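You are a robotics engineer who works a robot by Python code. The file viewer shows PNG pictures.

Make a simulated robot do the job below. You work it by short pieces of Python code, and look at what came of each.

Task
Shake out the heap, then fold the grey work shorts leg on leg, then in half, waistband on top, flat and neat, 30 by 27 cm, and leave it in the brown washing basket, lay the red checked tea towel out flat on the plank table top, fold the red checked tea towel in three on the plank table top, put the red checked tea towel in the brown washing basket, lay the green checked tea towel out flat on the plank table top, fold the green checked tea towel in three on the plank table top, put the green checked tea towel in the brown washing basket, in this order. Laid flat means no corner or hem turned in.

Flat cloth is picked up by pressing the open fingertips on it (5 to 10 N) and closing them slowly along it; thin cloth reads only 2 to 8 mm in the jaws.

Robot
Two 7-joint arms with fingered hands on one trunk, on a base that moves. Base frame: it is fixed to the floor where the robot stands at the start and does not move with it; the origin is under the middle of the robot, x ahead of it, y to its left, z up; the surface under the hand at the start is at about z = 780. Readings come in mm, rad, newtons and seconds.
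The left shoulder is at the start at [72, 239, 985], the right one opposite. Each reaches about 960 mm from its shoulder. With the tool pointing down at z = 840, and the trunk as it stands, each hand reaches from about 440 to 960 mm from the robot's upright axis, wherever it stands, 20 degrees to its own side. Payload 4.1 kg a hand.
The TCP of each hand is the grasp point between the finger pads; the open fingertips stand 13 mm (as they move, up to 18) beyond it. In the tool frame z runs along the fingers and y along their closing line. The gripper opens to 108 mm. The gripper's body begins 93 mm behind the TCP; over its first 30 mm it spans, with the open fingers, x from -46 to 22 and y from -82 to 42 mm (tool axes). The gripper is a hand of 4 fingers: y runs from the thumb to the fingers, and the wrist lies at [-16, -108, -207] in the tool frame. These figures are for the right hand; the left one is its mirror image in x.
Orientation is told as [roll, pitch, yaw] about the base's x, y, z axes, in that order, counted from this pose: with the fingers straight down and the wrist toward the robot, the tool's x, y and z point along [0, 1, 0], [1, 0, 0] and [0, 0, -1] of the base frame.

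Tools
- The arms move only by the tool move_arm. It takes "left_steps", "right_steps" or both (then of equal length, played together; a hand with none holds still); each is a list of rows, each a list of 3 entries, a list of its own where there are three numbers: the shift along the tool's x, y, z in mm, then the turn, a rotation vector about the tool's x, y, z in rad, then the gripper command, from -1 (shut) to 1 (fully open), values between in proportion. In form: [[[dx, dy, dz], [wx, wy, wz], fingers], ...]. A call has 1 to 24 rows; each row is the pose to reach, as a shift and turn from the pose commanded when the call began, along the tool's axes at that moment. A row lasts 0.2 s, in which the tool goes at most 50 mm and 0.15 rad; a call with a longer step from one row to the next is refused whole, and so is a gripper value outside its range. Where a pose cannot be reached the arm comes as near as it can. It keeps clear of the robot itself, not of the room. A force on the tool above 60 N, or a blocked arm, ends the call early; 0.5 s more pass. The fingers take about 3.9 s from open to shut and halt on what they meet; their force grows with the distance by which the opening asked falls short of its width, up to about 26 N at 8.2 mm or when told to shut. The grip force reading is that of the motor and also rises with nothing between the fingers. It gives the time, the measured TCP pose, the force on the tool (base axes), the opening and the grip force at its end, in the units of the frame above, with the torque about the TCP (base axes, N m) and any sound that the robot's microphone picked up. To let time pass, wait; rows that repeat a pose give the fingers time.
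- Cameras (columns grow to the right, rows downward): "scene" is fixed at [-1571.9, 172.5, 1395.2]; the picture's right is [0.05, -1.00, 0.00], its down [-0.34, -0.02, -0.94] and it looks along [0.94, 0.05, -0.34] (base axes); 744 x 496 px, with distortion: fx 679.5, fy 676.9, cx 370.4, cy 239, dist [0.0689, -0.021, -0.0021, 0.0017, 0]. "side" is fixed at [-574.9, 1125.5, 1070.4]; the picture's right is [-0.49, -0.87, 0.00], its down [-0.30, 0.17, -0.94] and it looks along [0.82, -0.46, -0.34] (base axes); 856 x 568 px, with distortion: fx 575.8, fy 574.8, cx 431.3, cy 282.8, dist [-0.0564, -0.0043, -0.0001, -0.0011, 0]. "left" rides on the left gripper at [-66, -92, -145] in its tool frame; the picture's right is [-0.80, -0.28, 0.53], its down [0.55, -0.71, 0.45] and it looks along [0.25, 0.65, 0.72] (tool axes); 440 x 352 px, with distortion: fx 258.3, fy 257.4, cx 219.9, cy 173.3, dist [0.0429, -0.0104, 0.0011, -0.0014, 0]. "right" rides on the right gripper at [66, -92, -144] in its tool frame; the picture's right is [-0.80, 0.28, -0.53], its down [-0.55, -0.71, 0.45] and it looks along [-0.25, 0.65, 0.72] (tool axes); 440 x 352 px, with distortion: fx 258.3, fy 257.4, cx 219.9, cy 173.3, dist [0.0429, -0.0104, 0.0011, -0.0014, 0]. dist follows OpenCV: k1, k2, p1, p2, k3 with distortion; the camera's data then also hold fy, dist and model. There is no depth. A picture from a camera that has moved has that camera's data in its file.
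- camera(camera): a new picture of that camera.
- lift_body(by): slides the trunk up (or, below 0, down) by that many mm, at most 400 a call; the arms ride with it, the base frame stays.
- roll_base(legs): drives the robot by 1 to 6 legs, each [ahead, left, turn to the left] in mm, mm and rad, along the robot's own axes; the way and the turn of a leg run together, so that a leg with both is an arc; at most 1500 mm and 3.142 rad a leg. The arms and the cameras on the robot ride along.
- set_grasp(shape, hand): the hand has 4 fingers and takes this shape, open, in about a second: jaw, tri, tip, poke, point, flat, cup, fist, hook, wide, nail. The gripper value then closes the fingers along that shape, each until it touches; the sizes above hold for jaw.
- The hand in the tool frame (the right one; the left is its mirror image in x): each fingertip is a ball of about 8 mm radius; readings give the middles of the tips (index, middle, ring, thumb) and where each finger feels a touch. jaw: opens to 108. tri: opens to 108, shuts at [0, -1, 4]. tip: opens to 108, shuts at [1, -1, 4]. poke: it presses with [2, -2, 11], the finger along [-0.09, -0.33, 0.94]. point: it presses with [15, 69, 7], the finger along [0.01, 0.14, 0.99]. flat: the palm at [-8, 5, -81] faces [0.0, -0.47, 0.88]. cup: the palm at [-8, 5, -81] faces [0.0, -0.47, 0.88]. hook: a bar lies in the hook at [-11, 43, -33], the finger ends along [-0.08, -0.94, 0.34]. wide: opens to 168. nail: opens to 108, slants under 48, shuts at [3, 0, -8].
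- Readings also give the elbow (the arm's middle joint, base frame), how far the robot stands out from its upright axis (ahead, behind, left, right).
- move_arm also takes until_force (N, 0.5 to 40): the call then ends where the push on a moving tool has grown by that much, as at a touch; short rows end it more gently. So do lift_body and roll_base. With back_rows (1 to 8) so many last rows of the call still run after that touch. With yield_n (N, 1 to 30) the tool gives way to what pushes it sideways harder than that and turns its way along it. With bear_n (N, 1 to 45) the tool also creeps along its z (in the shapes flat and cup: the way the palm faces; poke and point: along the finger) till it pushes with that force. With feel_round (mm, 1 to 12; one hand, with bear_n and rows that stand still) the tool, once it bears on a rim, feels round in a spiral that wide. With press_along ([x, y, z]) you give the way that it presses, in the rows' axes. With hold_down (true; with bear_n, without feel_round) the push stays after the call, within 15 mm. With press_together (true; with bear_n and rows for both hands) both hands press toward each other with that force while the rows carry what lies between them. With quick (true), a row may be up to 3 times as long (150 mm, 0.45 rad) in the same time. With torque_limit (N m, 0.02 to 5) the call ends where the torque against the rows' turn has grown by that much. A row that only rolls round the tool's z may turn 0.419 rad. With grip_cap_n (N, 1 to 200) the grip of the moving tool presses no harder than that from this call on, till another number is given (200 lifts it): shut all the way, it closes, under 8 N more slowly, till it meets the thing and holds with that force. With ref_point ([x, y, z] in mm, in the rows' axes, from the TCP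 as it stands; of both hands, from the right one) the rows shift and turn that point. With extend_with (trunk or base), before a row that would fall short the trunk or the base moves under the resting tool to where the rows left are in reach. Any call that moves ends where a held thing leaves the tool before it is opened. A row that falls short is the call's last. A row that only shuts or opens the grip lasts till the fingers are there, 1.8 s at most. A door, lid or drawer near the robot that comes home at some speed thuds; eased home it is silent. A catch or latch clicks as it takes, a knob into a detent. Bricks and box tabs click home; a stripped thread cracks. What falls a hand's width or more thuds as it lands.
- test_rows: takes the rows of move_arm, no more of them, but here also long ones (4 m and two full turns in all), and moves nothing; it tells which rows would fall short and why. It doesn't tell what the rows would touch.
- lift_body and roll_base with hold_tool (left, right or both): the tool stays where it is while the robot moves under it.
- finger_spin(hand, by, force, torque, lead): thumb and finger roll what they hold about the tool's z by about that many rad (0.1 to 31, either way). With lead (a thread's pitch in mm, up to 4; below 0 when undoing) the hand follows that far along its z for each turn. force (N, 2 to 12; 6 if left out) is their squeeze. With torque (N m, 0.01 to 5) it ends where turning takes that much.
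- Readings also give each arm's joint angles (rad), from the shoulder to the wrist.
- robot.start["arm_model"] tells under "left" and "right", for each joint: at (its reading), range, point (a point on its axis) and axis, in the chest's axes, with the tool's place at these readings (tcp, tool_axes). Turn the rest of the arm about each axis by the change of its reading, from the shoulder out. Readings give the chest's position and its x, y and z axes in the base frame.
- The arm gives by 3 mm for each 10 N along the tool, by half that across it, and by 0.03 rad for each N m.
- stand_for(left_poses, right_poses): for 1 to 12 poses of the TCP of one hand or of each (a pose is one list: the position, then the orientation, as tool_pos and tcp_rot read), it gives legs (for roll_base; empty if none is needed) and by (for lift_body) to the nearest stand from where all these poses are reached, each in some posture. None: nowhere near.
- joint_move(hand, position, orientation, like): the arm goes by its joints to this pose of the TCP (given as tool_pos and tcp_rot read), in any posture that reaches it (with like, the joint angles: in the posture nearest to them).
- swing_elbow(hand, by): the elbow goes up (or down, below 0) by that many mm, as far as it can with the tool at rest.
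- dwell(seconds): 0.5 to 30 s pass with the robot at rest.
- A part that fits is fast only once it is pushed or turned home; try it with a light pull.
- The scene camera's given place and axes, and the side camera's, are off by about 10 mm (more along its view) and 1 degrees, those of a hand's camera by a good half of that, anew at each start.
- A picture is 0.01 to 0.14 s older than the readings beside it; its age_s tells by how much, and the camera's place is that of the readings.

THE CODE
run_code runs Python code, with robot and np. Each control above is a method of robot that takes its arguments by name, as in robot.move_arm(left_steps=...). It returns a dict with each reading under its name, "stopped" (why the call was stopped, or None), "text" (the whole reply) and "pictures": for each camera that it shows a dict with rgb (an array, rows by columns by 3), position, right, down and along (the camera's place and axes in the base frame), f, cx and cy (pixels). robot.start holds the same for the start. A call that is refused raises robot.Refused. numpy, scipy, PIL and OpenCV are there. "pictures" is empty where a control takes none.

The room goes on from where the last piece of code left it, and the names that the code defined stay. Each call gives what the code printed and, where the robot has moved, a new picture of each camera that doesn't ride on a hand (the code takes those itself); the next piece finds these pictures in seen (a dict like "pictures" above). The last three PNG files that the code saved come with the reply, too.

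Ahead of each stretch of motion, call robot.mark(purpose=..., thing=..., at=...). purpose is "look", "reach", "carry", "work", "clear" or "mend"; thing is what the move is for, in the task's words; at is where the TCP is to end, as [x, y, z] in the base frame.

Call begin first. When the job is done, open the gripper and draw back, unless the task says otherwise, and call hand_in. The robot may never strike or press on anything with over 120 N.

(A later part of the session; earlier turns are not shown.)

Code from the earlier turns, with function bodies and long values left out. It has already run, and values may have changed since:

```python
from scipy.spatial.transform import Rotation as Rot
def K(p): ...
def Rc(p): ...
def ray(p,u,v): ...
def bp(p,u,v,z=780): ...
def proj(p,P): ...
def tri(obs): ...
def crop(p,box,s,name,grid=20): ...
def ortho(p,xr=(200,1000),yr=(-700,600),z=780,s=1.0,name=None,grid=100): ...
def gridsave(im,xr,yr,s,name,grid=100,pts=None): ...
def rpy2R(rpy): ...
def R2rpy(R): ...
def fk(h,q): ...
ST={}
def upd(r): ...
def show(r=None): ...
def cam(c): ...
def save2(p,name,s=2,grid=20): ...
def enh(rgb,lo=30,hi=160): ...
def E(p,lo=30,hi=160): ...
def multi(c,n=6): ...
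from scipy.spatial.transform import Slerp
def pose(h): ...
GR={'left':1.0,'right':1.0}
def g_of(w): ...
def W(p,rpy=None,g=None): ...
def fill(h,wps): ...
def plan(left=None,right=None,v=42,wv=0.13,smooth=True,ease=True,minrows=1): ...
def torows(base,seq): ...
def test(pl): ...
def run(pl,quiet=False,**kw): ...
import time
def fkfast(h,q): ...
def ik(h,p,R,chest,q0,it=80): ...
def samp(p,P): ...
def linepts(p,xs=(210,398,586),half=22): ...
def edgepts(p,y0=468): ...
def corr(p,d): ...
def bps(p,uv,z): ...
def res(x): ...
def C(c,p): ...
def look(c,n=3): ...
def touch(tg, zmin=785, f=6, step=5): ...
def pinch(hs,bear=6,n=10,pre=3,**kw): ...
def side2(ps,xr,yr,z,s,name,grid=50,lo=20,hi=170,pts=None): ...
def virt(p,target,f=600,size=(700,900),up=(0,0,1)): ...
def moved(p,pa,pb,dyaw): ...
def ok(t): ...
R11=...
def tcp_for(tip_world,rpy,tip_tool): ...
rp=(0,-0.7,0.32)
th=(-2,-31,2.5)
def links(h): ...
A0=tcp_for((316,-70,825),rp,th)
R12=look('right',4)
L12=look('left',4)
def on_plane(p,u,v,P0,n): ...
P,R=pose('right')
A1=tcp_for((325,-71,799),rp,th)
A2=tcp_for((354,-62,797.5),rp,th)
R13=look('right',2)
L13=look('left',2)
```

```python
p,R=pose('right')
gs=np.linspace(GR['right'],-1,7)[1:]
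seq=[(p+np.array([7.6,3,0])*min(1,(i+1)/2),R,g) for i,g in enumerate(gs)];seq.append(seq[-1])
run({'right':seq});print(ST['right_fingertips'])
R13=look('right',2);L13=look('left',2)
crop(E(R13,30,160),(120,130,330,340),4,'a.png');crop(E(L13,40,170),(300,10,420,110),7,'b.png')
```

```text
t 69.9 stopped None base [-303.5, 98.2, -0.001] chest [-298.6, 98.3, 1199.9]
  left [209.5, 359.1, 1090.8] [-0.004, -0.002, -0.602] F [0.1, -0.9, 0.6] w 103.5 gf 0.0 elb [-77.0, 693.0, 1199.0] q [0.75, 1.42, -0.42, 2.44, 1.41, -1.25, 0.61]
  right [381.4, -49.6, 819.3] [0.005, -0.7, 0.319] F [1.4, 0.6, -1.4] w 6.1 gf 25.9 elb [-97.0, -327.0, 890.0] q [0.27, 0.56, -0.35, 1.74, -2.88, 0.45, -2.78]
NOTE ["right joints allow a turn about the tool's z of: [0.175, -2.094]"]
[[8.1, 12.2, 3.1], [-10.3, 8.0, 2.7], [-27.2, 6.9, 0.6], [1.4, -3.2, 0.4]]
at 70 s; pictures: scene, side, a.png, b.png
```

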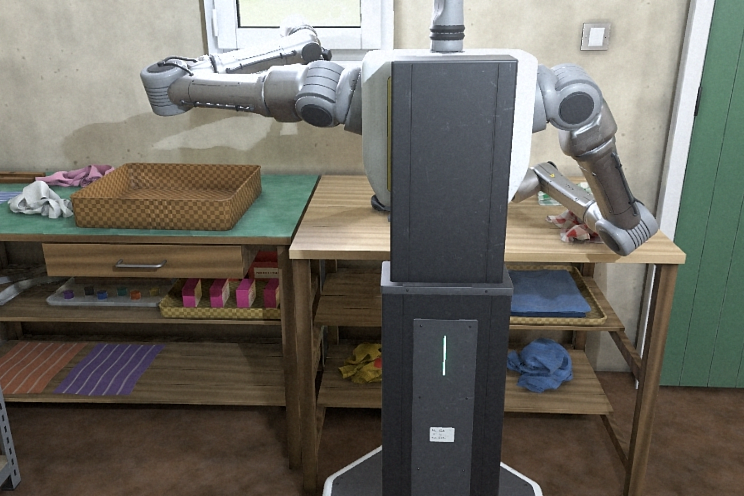

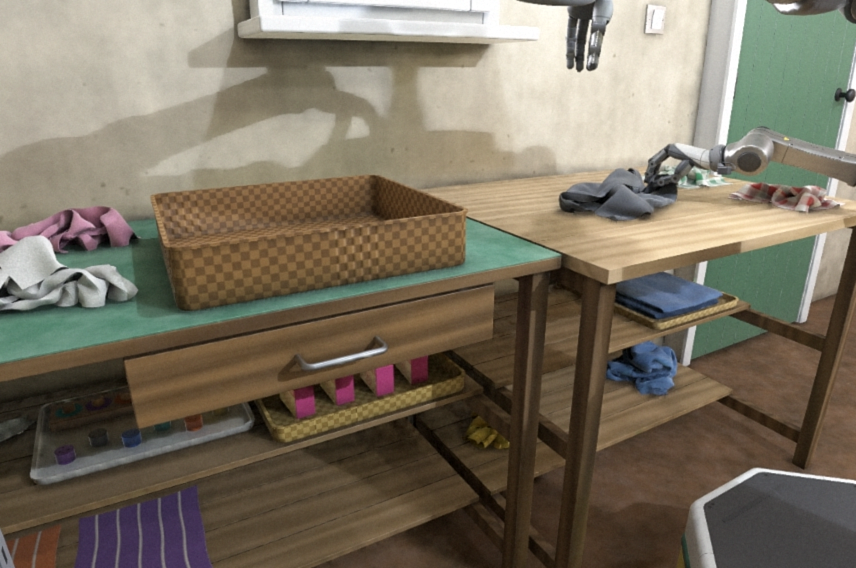

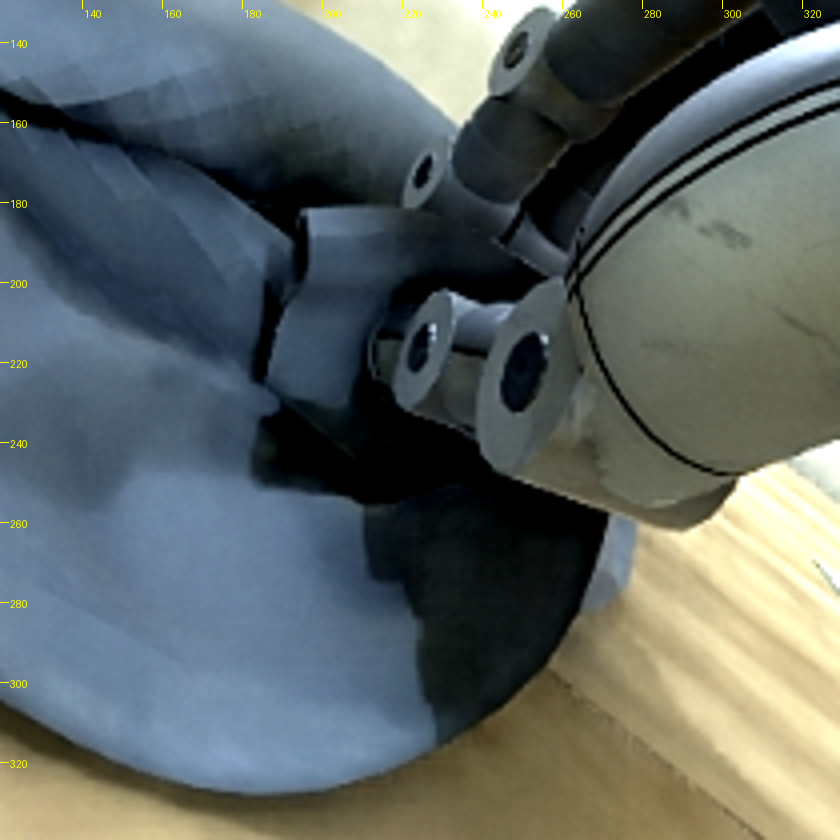

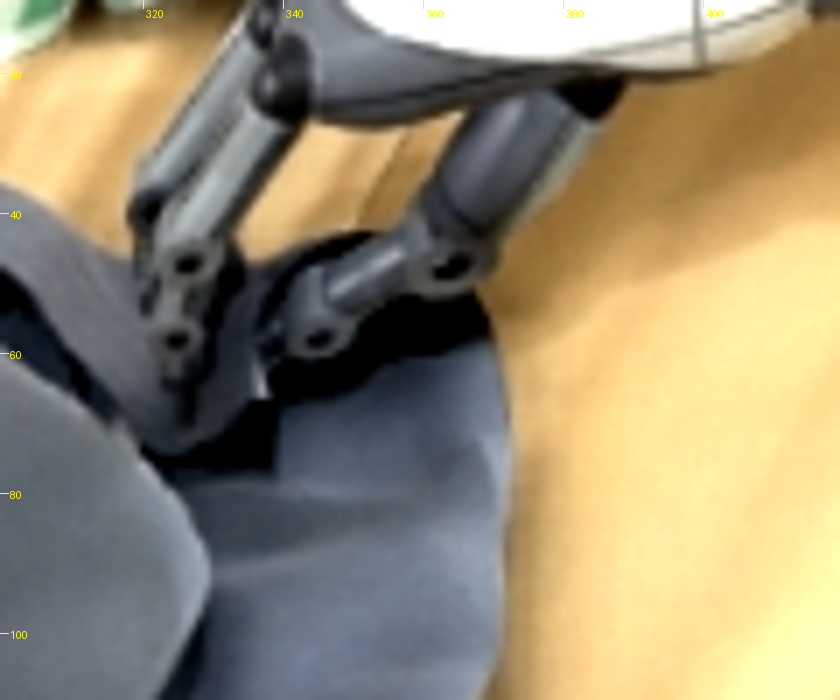

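```python
robot.mark(purpose='work',thing='grey work shorts',at=[340,20,1540])
p,R=pose('right')
pl=plan(right=[W((385,-40,870),(0,-0.65,0.3)),W((385,0,1000),(0,-0.5,0.25))],left=[W((200,390,1095),(0,-0.15,-0.7)),W((180,450,1110),(0,-0.45,-0.85))],v=22)
pl2=plan(right=[W((385,-40,870),(0,-0.65,0.3)),W((385,0,1000),(0,-0.5,0.25)),W((340,20,1540),(0,-0.6,0.1))],v=40)
t=test(pl2)
if ok(t):
    r=run(pl)
    L14=look('left',1);R14=look('right',1);save2(L14,'a.png');save2(R14,'b.png')
```

```text
TEST 20 rows: every row is in reach
right fingertips at the last pose, as now bent (base frame): [[350.0, 30.0, 1544.0], [350.0, 12.0, 1542.0], [349.0, -5.0, 1543.0], [338.0, 23.0, 1537.0]]
t 72.4 stopped None base [-303.5, 98.2, -0.001] chest [-298.6, 98.9, 1200.0]
  left [179.7, 450.3, 1110.2] [0.005, -0.447, -0.853] F [1.1, -2.5, -0.6] w 103.5 gf 0.0 elb [-243.0, 718.0, 1152.0] q [-0.19, 1.41, 0.51, 2.33, 1.91, -0.84, -0.24]
  right [385.5, 0.7, 999.7] [-0.003, -0.501, 0.253] F [1.3, 2.5, -3.7] w 3.6 gf 25.9 elb [42.0, -327.0, 992.0] q [0.7, 0.64, -0.41, 1.98, -2.75, 1.22, -2.53]
NOTE ["left joints allow a turn about the tool's z of: [3.316, -0.524]", "right joints allow a turn about the tool's z of: [0.175, -0.524]"]
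at 73 s; pictures: scene, side, a.png, b.png
```

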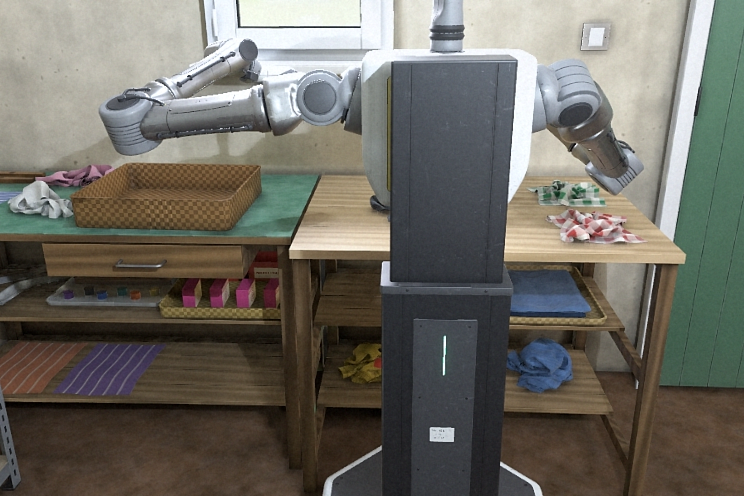

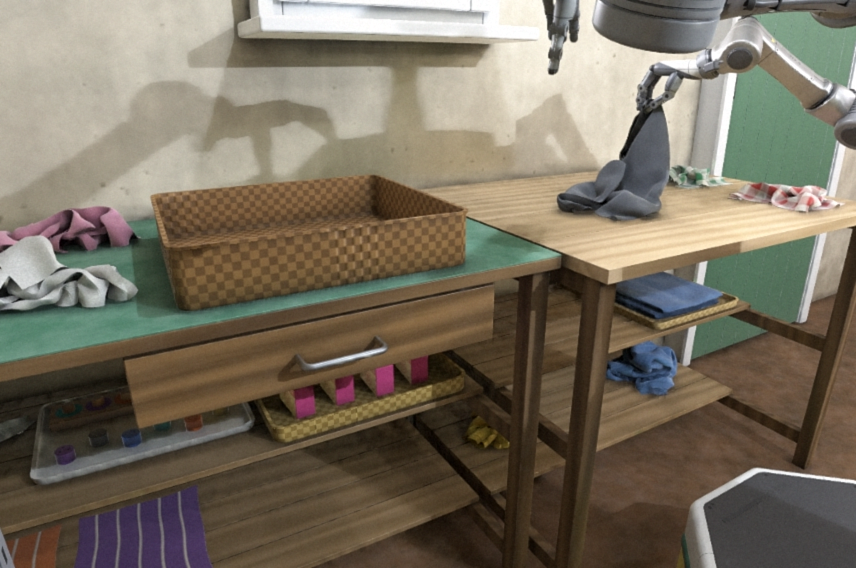

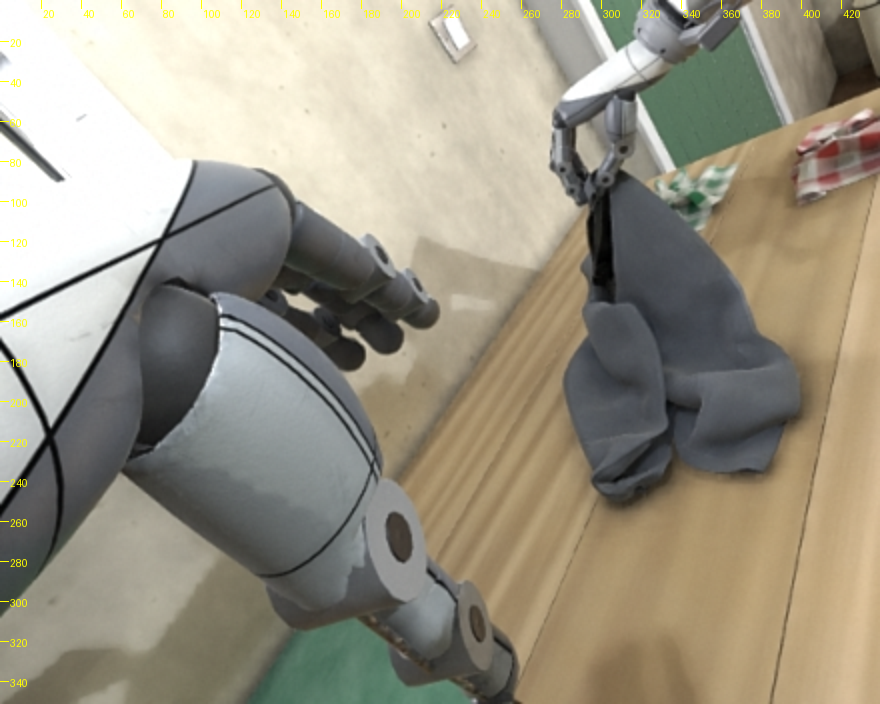

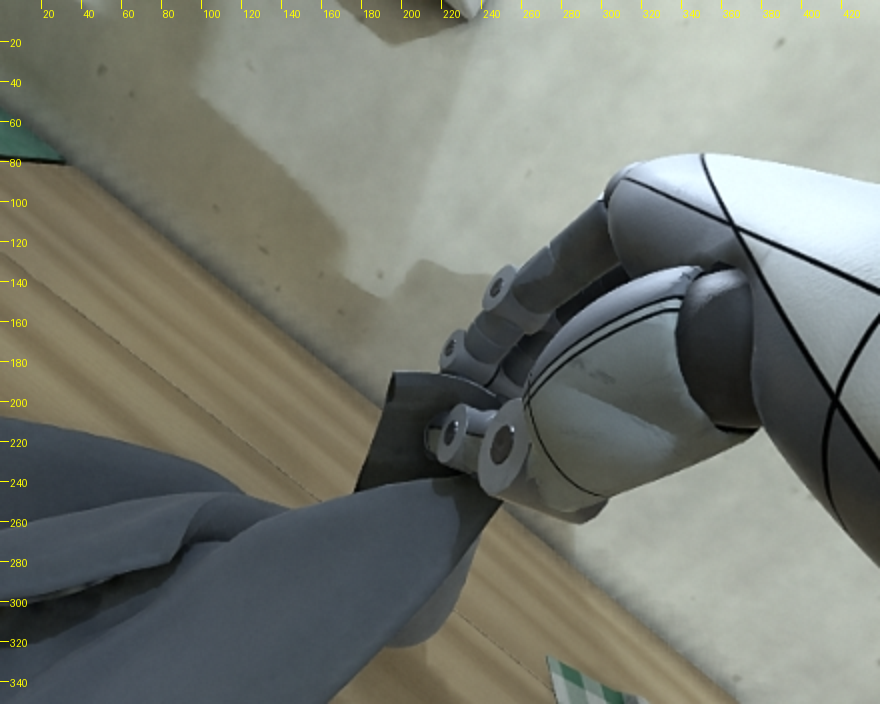

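```python
pl=plan(right=[W((345,60,1540),(0,-0.6,0.1))],left=[W((160,540,1130),(0,-0.95,-1.1))],v=32)
t=test(pl)
if ok(t):
    r=run(pl);time.sleep(1.5)
    L14=look('left',1);R14=look('right',1);D14=look('side',1)
    V14=virt(L14,(345,60,1200),f=900,size=(700,1000));save2(V14,'a.png',1,50);save2(R14,'b.png')
```

```text
TEST 19 rows: every row is in reach
left fingertips at the last pose, as now bent (base frame): [[170.0, 502.0, 1177.0], [187.0, 510.0, 1178.0], [202.0, 520.0, 1180.0], [151.0, 573.0, 1079.0]]
right fingertips at the last pose, as now bent (base frame): [[355.0, 69.0, 1543.0], [355.0, 50.0, 1542.0], [352.0, 33.0, 1543.0], [344.0, 61.0, 1538.0]]
t 79.0 stopped None base [-303.5, 98.2, -0.001] chest [-298.2, 99.7, 1200.0]
  left [160.6, 540.1, 1129.9] [-0.005, -0.953, -1.093] F [2.0, -2.2, 2.8] w 103.5 gf 0.0 elb [-227.0, 669.0, 1007.0] q [-0.05, 0.99, 0.72, 1.88, 2.43, -1.3, -0.83]
  right [346.4, 60.4, 1539.6] [-0.005, -0.595, 0.103] F [0.5, 2.9, -4.0] w 3.4 gf 26.0 elb [106.0, -222.0, 1426.0] q [1.97, 0.73, -0.56, 1.34, -2.3, 1.69, -2.47]
NOTE ["left joints allow a turn about the tool's z of: [2.443, -1.222]", "right joints allow a turn about the tool's z of: [1.745, -0.524]"]
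at 81 s; pictures: scene, side, a.png, b.png
```

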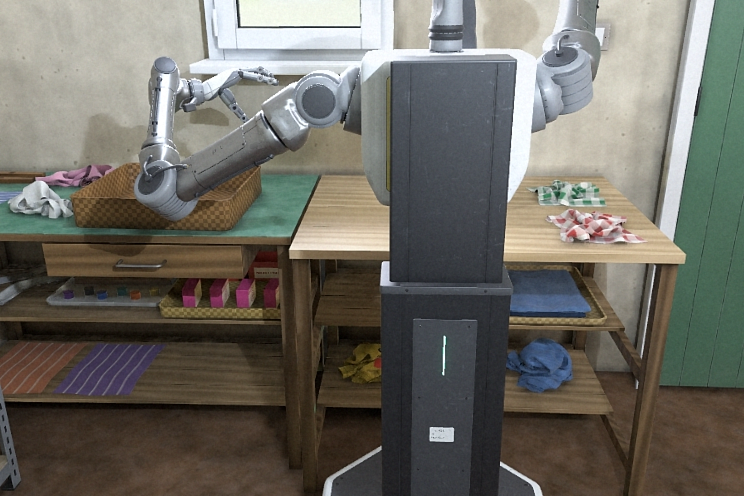

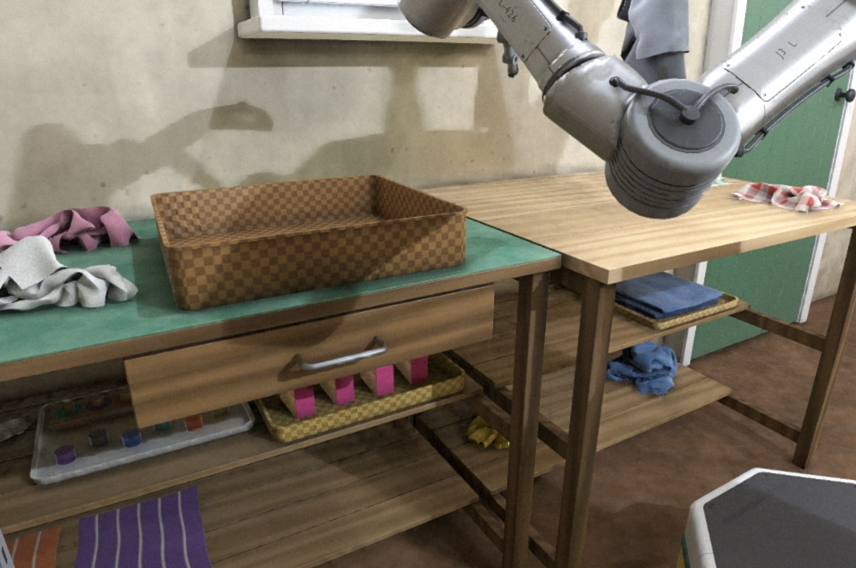

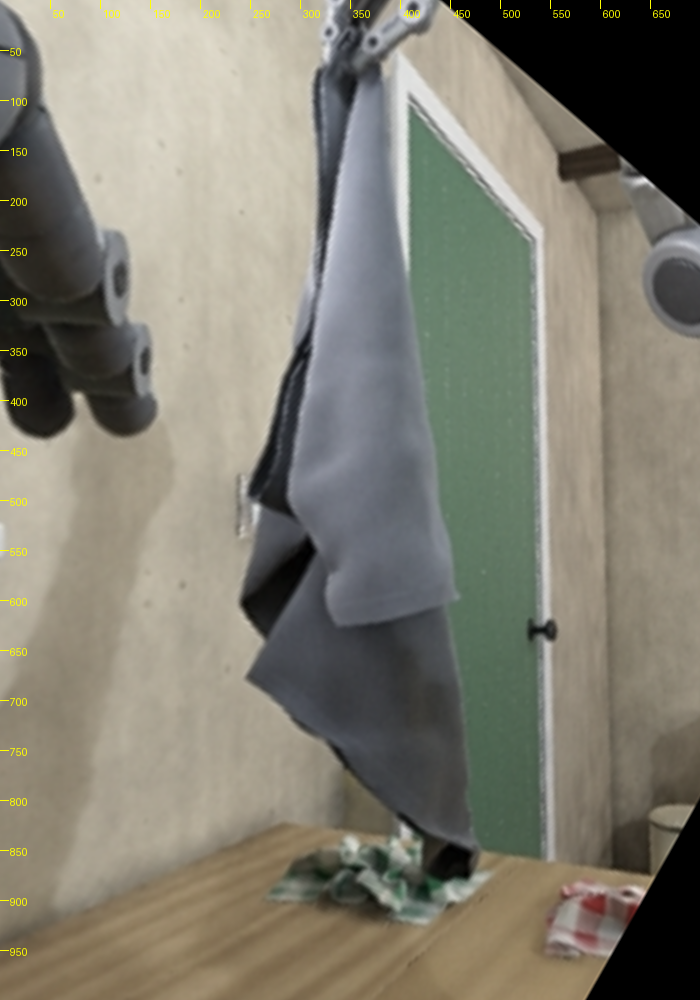

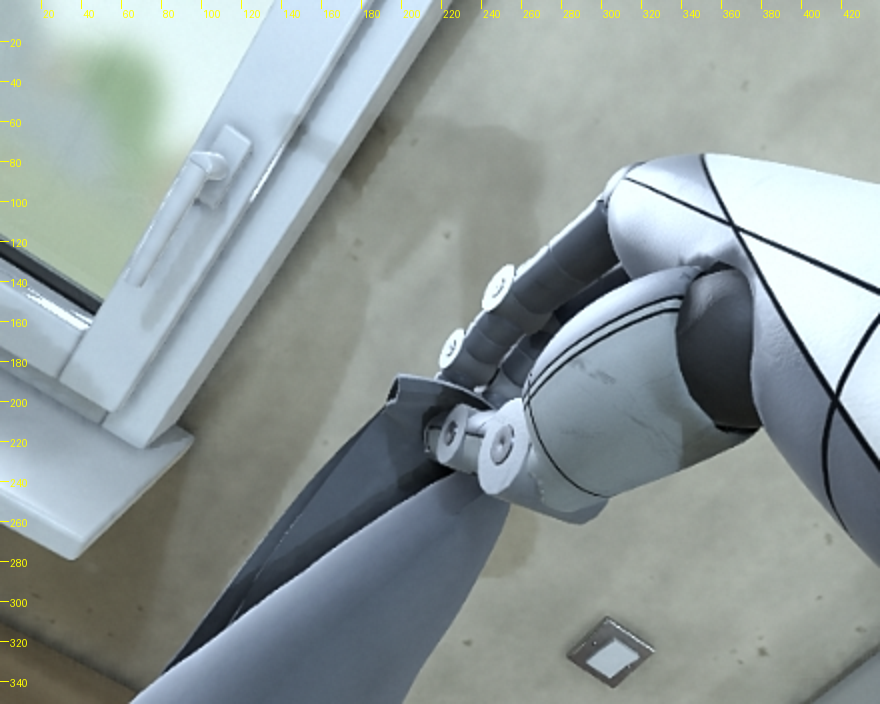

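```python
L14=look('left',4);D14=look('side',4);S14=look('scene',3)
V14=virt(L14,(345,60,1200),f=900,size=(700,1000))
crop(E(V14,10,180),(200,280,480,700),3,'a.png',20);crop(E(D14,10,200),(590,0,720,100),7,'b.png',10)
print(tri([(V14,250,497),(D14,617,16)]));print(tri([(V14,457,600),(D14,689,51)]),tri([(V14,335,625),(D14,637,57)]))
```

```text
(array([ 396.22255808,  117.85952331, 1198.3229696 ]), [1.2989593869349572, 1.2989593869342781])
(array([ 274.18419457,   23.12294905, 1125.52043889]), [0.43524280058086035, 0.4352428005810385]) (array([ 319.223007  ,  129.62295034, 1110.60315343]), [0.7540605344639478, 0.7540605344636925])
at 84 s; pictures: a.png, b.png
```

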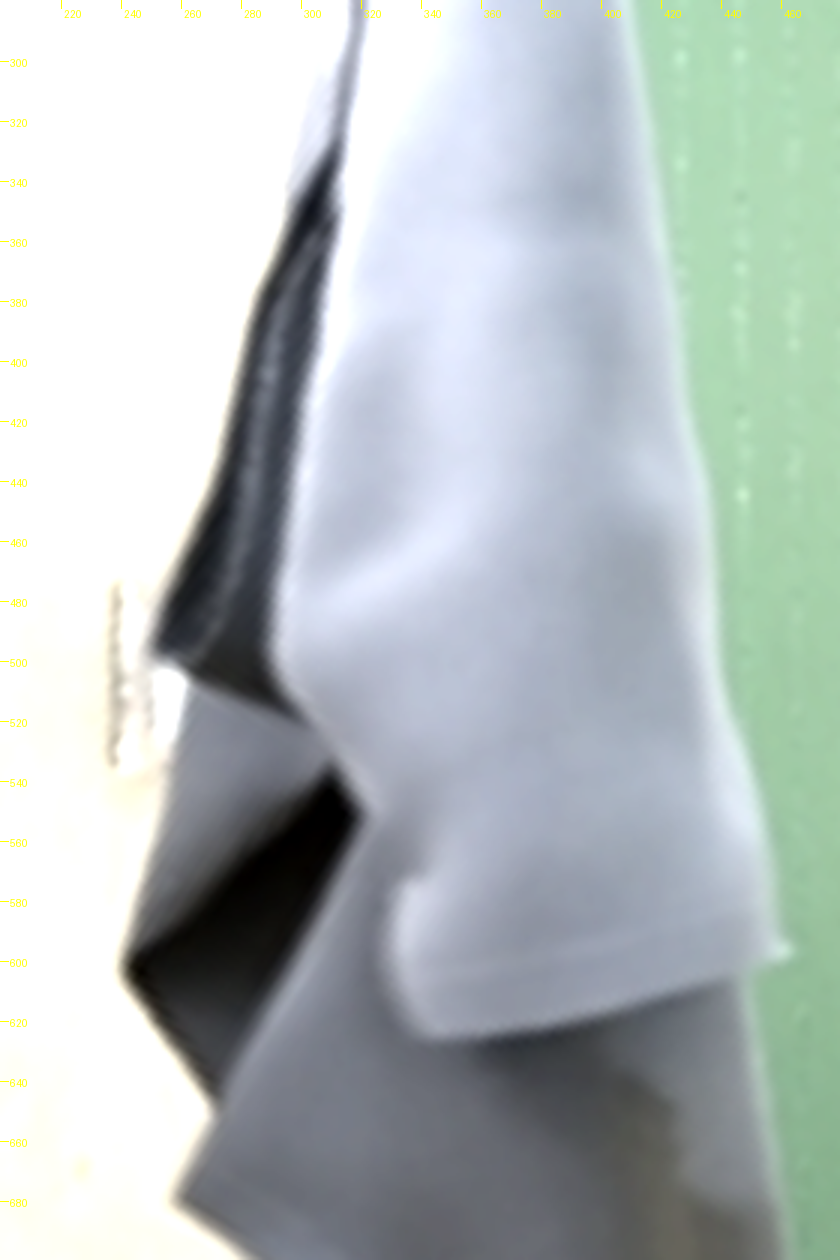

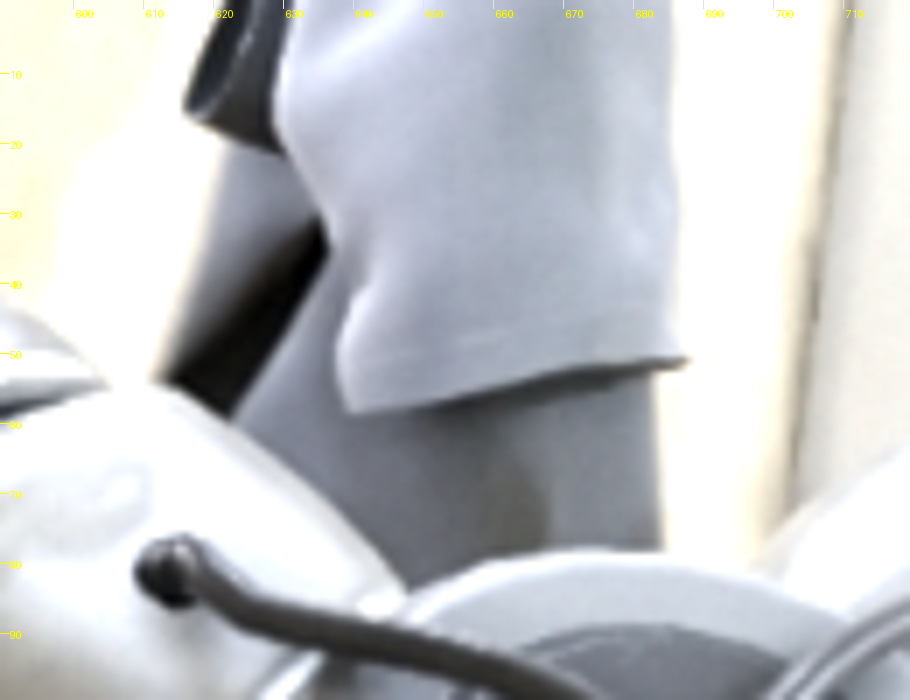

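```python
robot.mark(purpose='reach',thing='grey work shorts',at=[396,100,1215])
pl=plan(left=[W((385,250,1245),(-1.3,0,0),g_of(52))])
t=test(pl)
if ok(t):
    r=run(pl);time.sleep(1.0)
    L15=look('left',3);R15=look('right',1);D15=look('side',2)
    V15=virt(L15,(396,118,1200),f=600,size=(900,900));save2(E(V15,0,200),'a.png',1,50)
```

```text
TEST 13 rows: every row is in reach
left fingertips at the last pose, as now bent (base frame): [[445.0, 243.0, 1252.0], [446.0, 248.0, 1234.0], [446.0, 256.0, 1217.0], [323.0, 250.0, 1237.0]]
t 87.7 stopped None base [-303.5, 98.2, -0.001] chest [-297.0, 98.7, 1199.3]
  left [384.5, 249.8, 1244.1] [-1.297, 0.002, -0.002] F [1.6, -1.1, 1.8] w 52.6 gf 0.1 elb [-6.0, 654.0, 1256.0] q [1.24, 1.35, -1.01, 1.98, 1.7, -0.3, 1.42]
  right [346.4, 60.3, 1540.2] [-0.003, -0.597, 0.103] F [0.1, 3.1, -3.7] w 3.4 gf 25.9 elb [105.0, -221.0, 1427.0] q [1.97, 0.73, -0.56, 1.34, -2.3, 1.7, -2.47]
NOTE ["left joints allow a turn about the tool's z of: [2.443, -2.443]"]
at 89 s; pictures: scene, side, a.png
```

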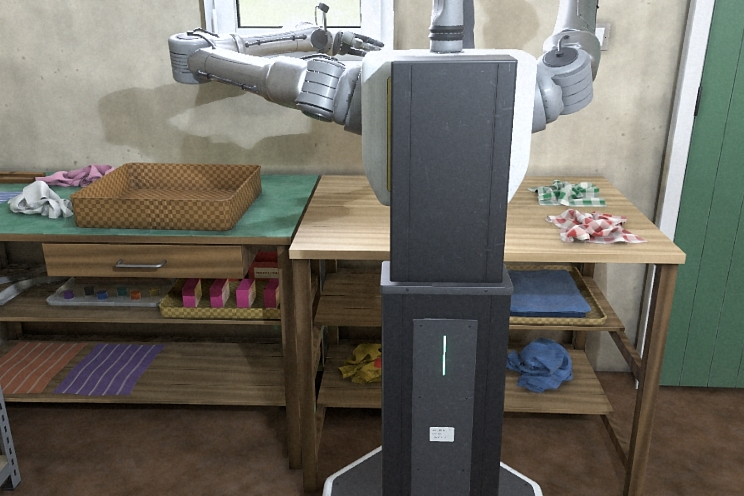

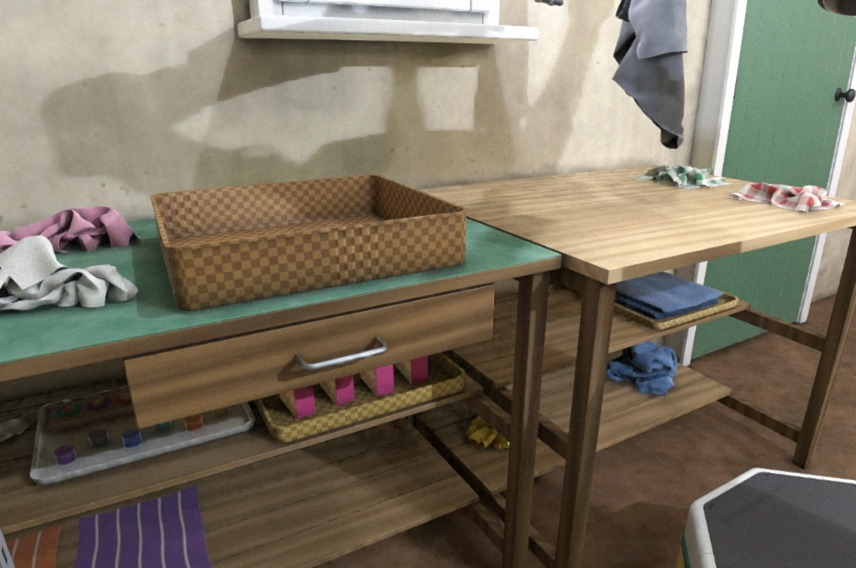

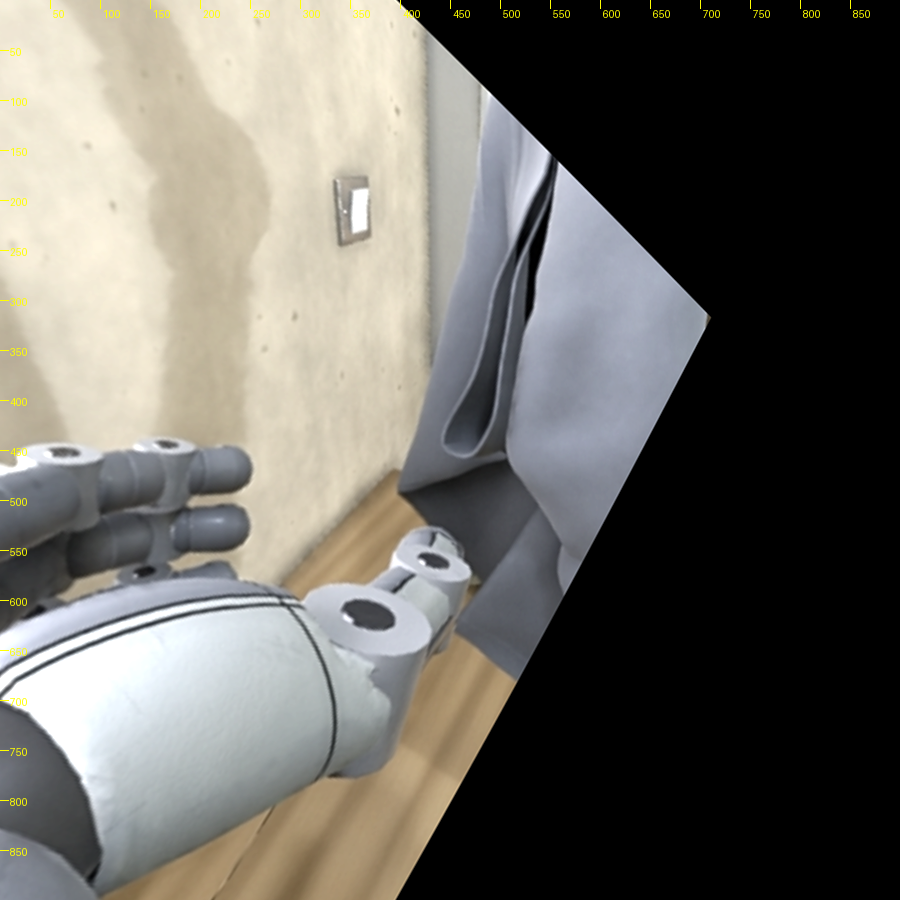

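```python
print('loop end',tri([(V14,257,499),(V15,462,457)]),tri([(V14,257,499),(V15,462,457),(D15,618.5,16)]))
print('leg edge',tri([(V14,290,490),(V15,507,450)]))
print('far fold',tri([(V14,240,602),(V15,398,491)]))
crop(E(V15,0,200),(380,150,620,560),3,'a.png',20)
P,R=pose('left');print((np.array(ST['left_fingertips'])@R.T+P).round())
```

```text
loop end (array([ 389.2499307 ,  119.01622272, 1197.81675598]), [0.1463580701146438, 0.1463580701146461]) (array([ 389.61285055,  119.08056598, 1197.33739289]), [0.4852331832324661, 0.6662722155087276, 1.1073602579063153])
leg edge (array([ 366.97411224,  112.20209426, 1203.40784098]), [1.0276940509764338, 1.027694050976484])
far fold (array([ 458.93442943,   46.88401811, 1121.39109468]), [4.790242340913945, 4.790242340913989])
[[ 418.  243. 1252.]
 [ 419.  248. 1233.]
 [ 419.  258. 1217.]
 [ 351.  248. 1240.]]
at 89 s; pictures: a.png
```

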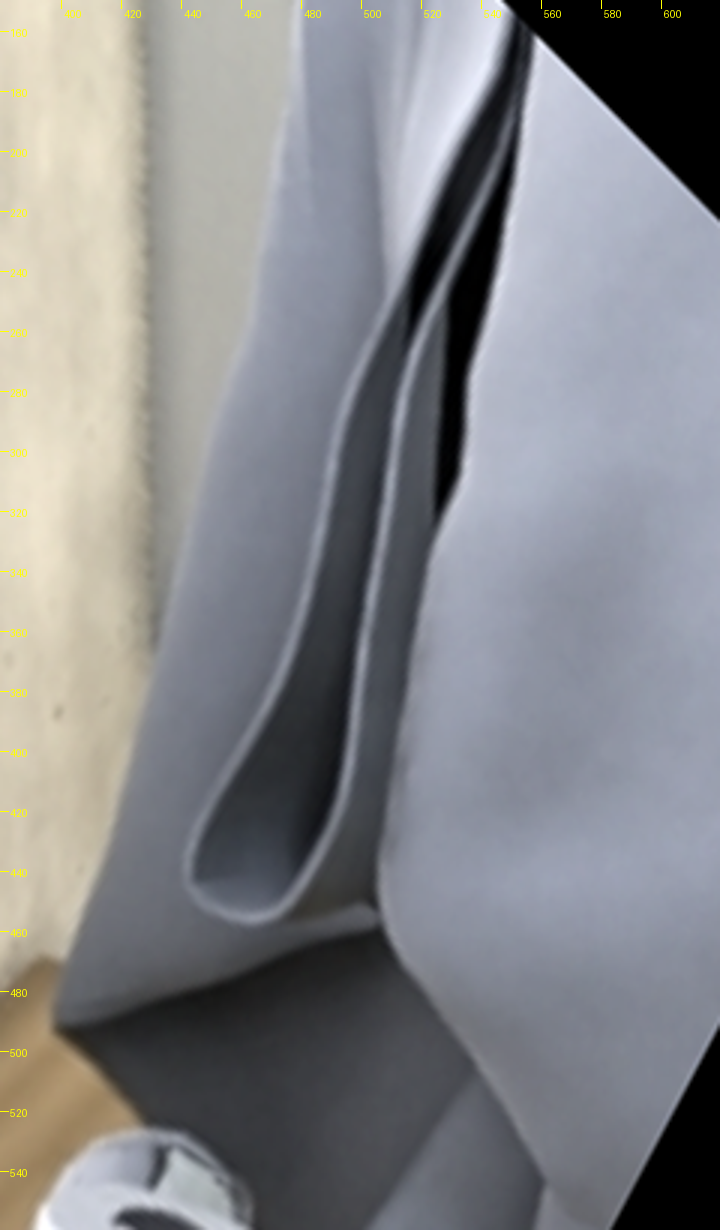

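```python
pl=plan(left=[W((402,160,1200),None,g_of(42)),W((402,102,1187)),W((402,86,1211))],v=16,smooth=True)
t=test(pl)
if ok(t):
    r=run(pl)
    L16=look('left',2);D16=look('side',2)
    crop(E(L16,0,200),(120,80,400,340),4,'a.png',20);crop(E(D16,10,200),(570,0,720,100),6,'b.png',10)
```

```text
TEST 13 rows: every row is in reach
left fingertips at the last pose, as now bent (base frame): [[435.0, 79.0, 1219.0], [436.0, 85.0, 1201.0], [436.0, 93.0, 1185.0], [368.0, 84.0, 1208.0]]
t 93.3 stopped None base [-303.5, 98.2, -0.001] chest [-296.6, 98.1, 1203.0]
  left [401.5, 85.9, 1211.4] [-1.297, 0.0, 0.0] F [2.6, -0.2, 1.9] w 43.6 gf 0.2 elb [95.0, 553.0, 1153.0] q [1.13, 0.88, -0.92, 1.93, 0.84, -0.52, 2.02]
  right [346.6, 59.5, 1540.2] [-0.003, -0.597, 0.103] F [1.2, 1.3, -3.2] w 3.4 gf 25.7 elb [106.0, -223.0, 1429.0] q [1.96, 0.74, -0.56, 1.35, -2.3, 1.7, -2.46]
NOTE ["left joints allow a turn about the tool's z of: [2.793, -2.618]"]
at 94 s; pictures: scene, side, a.png, b.png
```

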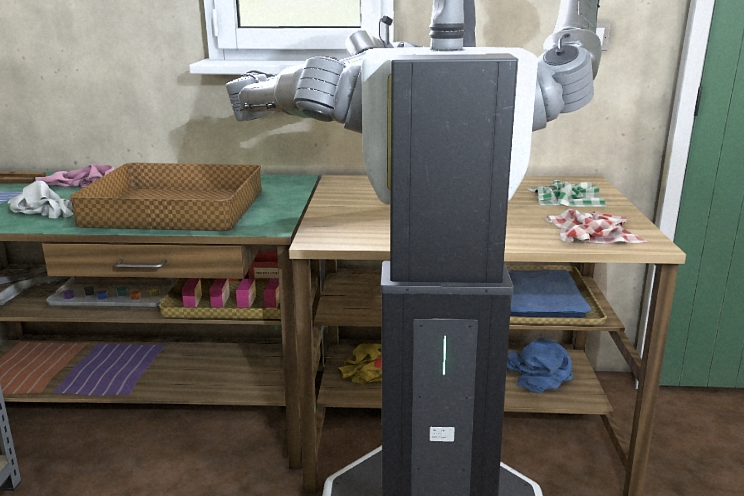

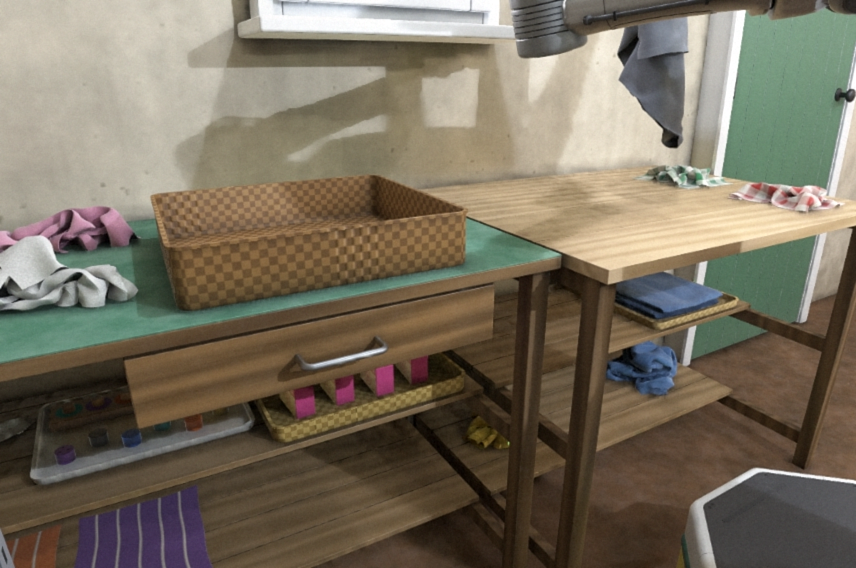

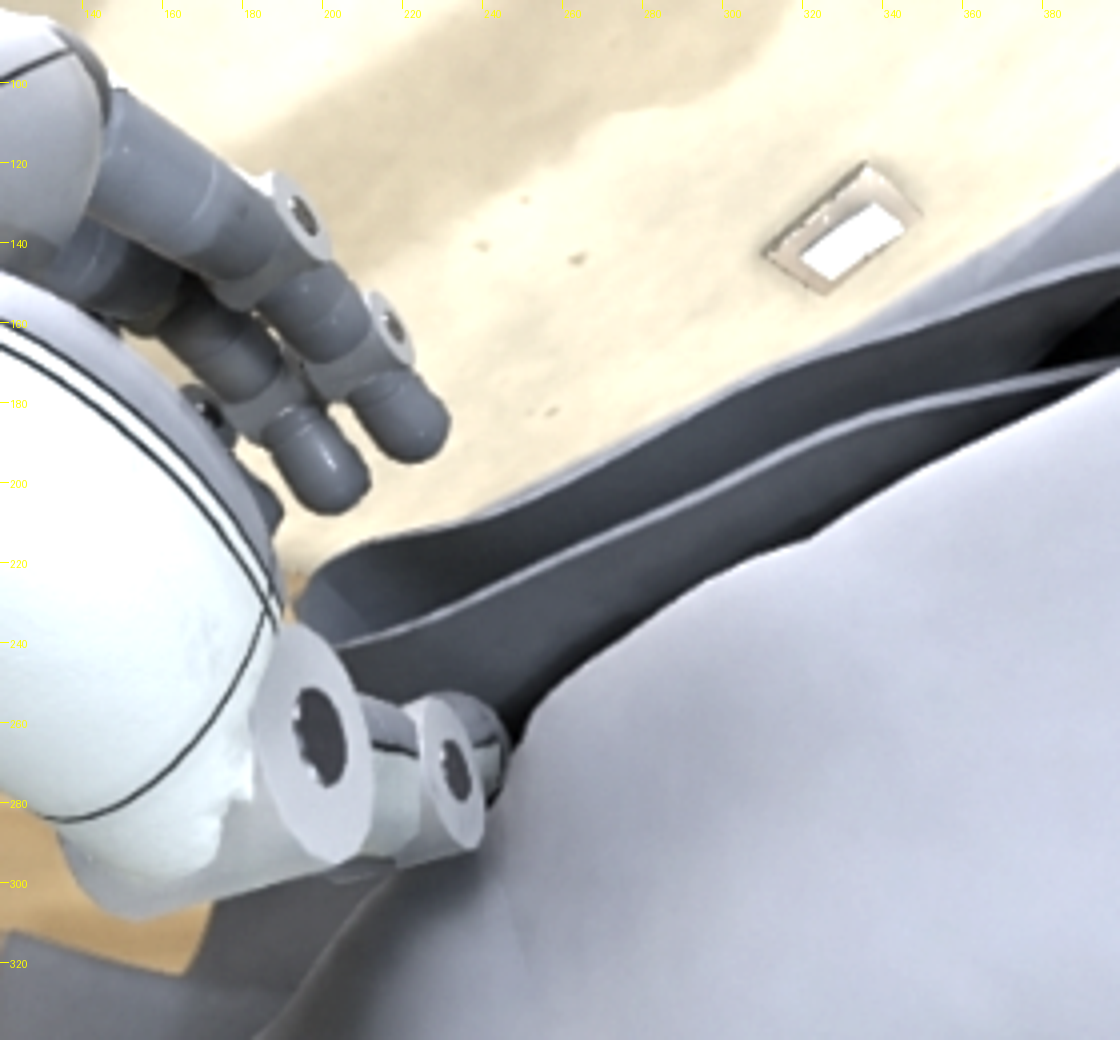

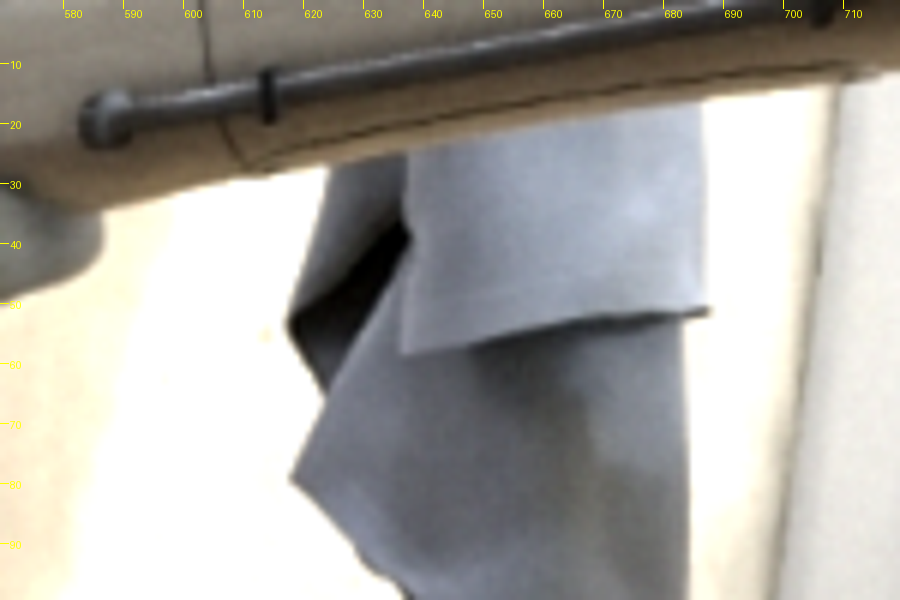

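```python
p,R=pose('left')
gs=np.linspace(GR['left'],-1,7)[1:]
seq=[(p+(R[:,2]*8+np.array([-4,0,0]))*min(1,(i+1)/3),R,g) for i,g in enumerate(gs)];seq.append(seq[-1])
run({'left':seq});print(ST['left_fingertips'])
L16=look('left',2)
crop(E(L16,0,200),(120,80,400,340),4,'a.png',20)
```

```text
t 97.3 stopped None base [-303.5, 98.2, -0.001] chest [-296.6, 98.1, 1200.2]
  left [397.6, 78.8, 1209.7] [-1.297, 0.0, 0.0] F [1.5, -0.2, 3.9] w 7.9 gf 26.6 elb [97.0, 550.0, 1151.0] q [1.14, 0.88, -0.92, 1.94, 0.81, -0.52, 2.05]
  right [346.6, 59.4, 1540.2] [-0.003, -0.597, 0.103] F [0.6, 0.3, -2.1] w 3.4 gf 26.6 elb [106.0, -222.0, 1427.0] q [1.97, 0.73, -0.56, 1.34, -2.3, 1.7, -2.47]
NOTE ["left joints allow a turn about the tool's z of: [6.283, -2.618]"]
[[-9.4, 10.8, 4.5], [10.6, 9.7, 3.3], [26.7, 7.5, 0.3], [-1.4, -3.3, -0.3]]
at 98 s; pictures: scene, side, a.png
```

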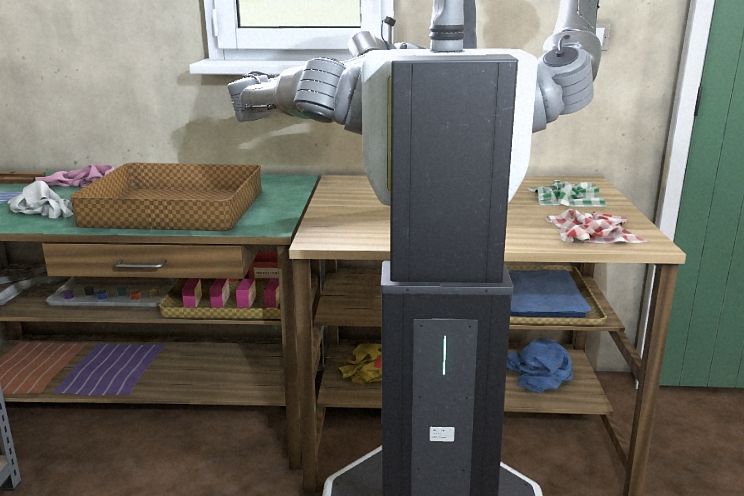

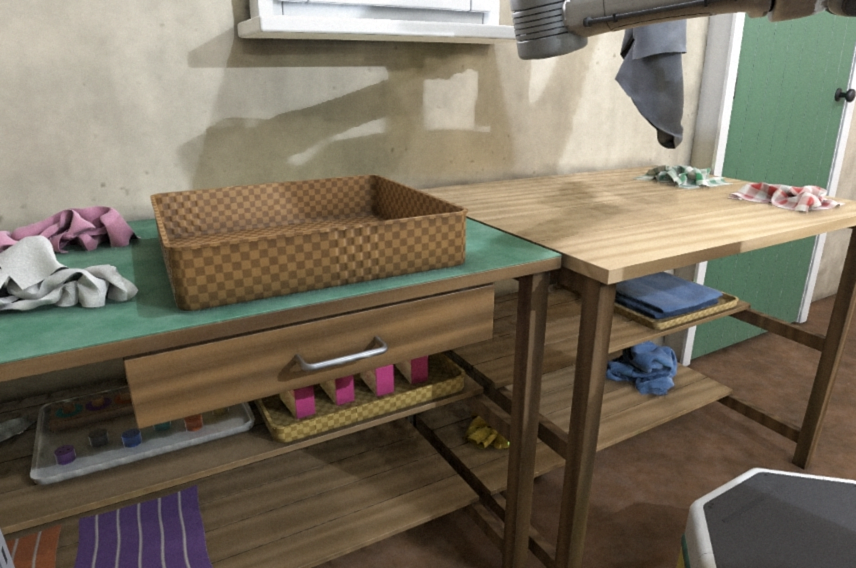

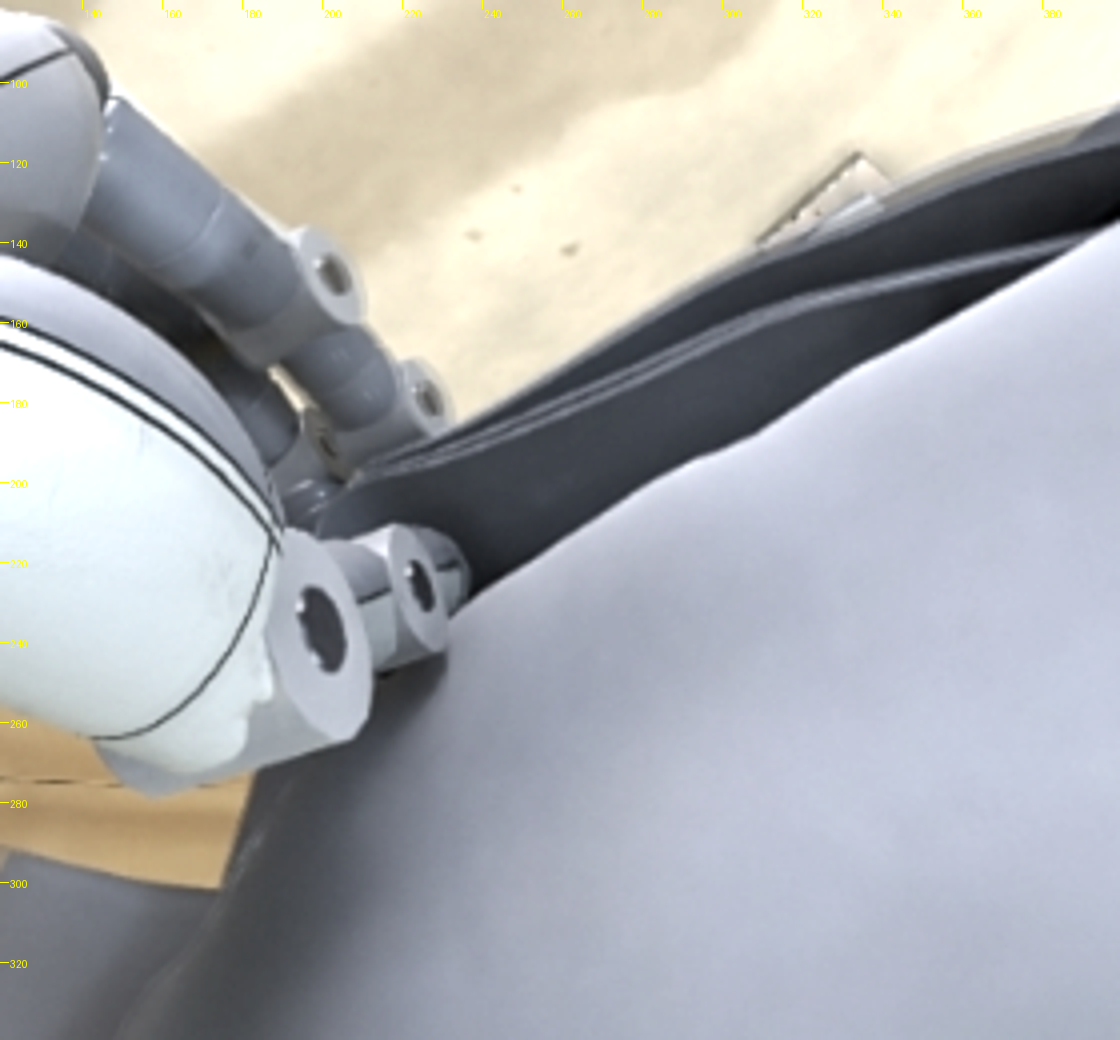

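```python
pL,RL=pose('left');pR,RR=pose('right')
c0=(pL+pR)/2;d0=(pL-pR);d0n=d0/np.linalg.norm(d0)
RLf=rpy2R((-0.15,-0.2,0));RRf=rpy2R((0.75,-0.2,0.0))
c1=np.array([300,115,1320.]);d1=np.array([0,1.,0])
wl=[];wr=[]
for s in np.linspace(0,1,6)[1:]:
    om=np.arccos(d0n@d1);d=(np.sin((1-s)*om)*d0n+np.sin(s*om)*d1)/np.sin(om);L=335-18*np.sin(np.pi*s)-5*s
    c=c0+(c1-c0)*s
    wl.append(W(c+d*L/2,Slerp([0,1],Rot.from_matrix([RL,RLf]))(s).as_matrix()))
    wr.append(W(c-d*L/2,Slerp([0,1],Rot.from_matrix([RR,RRf]))(s).as_matrix()))
robot.mark(purpose='work',thing='grey work shorts',at=wl[-1][0].round().tolist())
pl=plan(left=wl,right=wr,v=25,wv=0.09)
t=test(pl)
```

```text
TEST 14 rows: every row is in reach
left fingertips at the last pose, as now bent (base frame): [[310.0, 266.0, 1319.0], [311.0, 290.0, 1317.0], [306.0, 306.0, 1316.0], [298.0, 278.0, 1320.0]]
right fingertips at the last pose, as now bent (base frame): [[309.0, -41.0, 1324.0], [308.0, -54.0, 1312.0], [308.0, -69.0, 1303.0], [296.0, -47.0, 1320.0]]
at 98 s; pictures: scene, side
```

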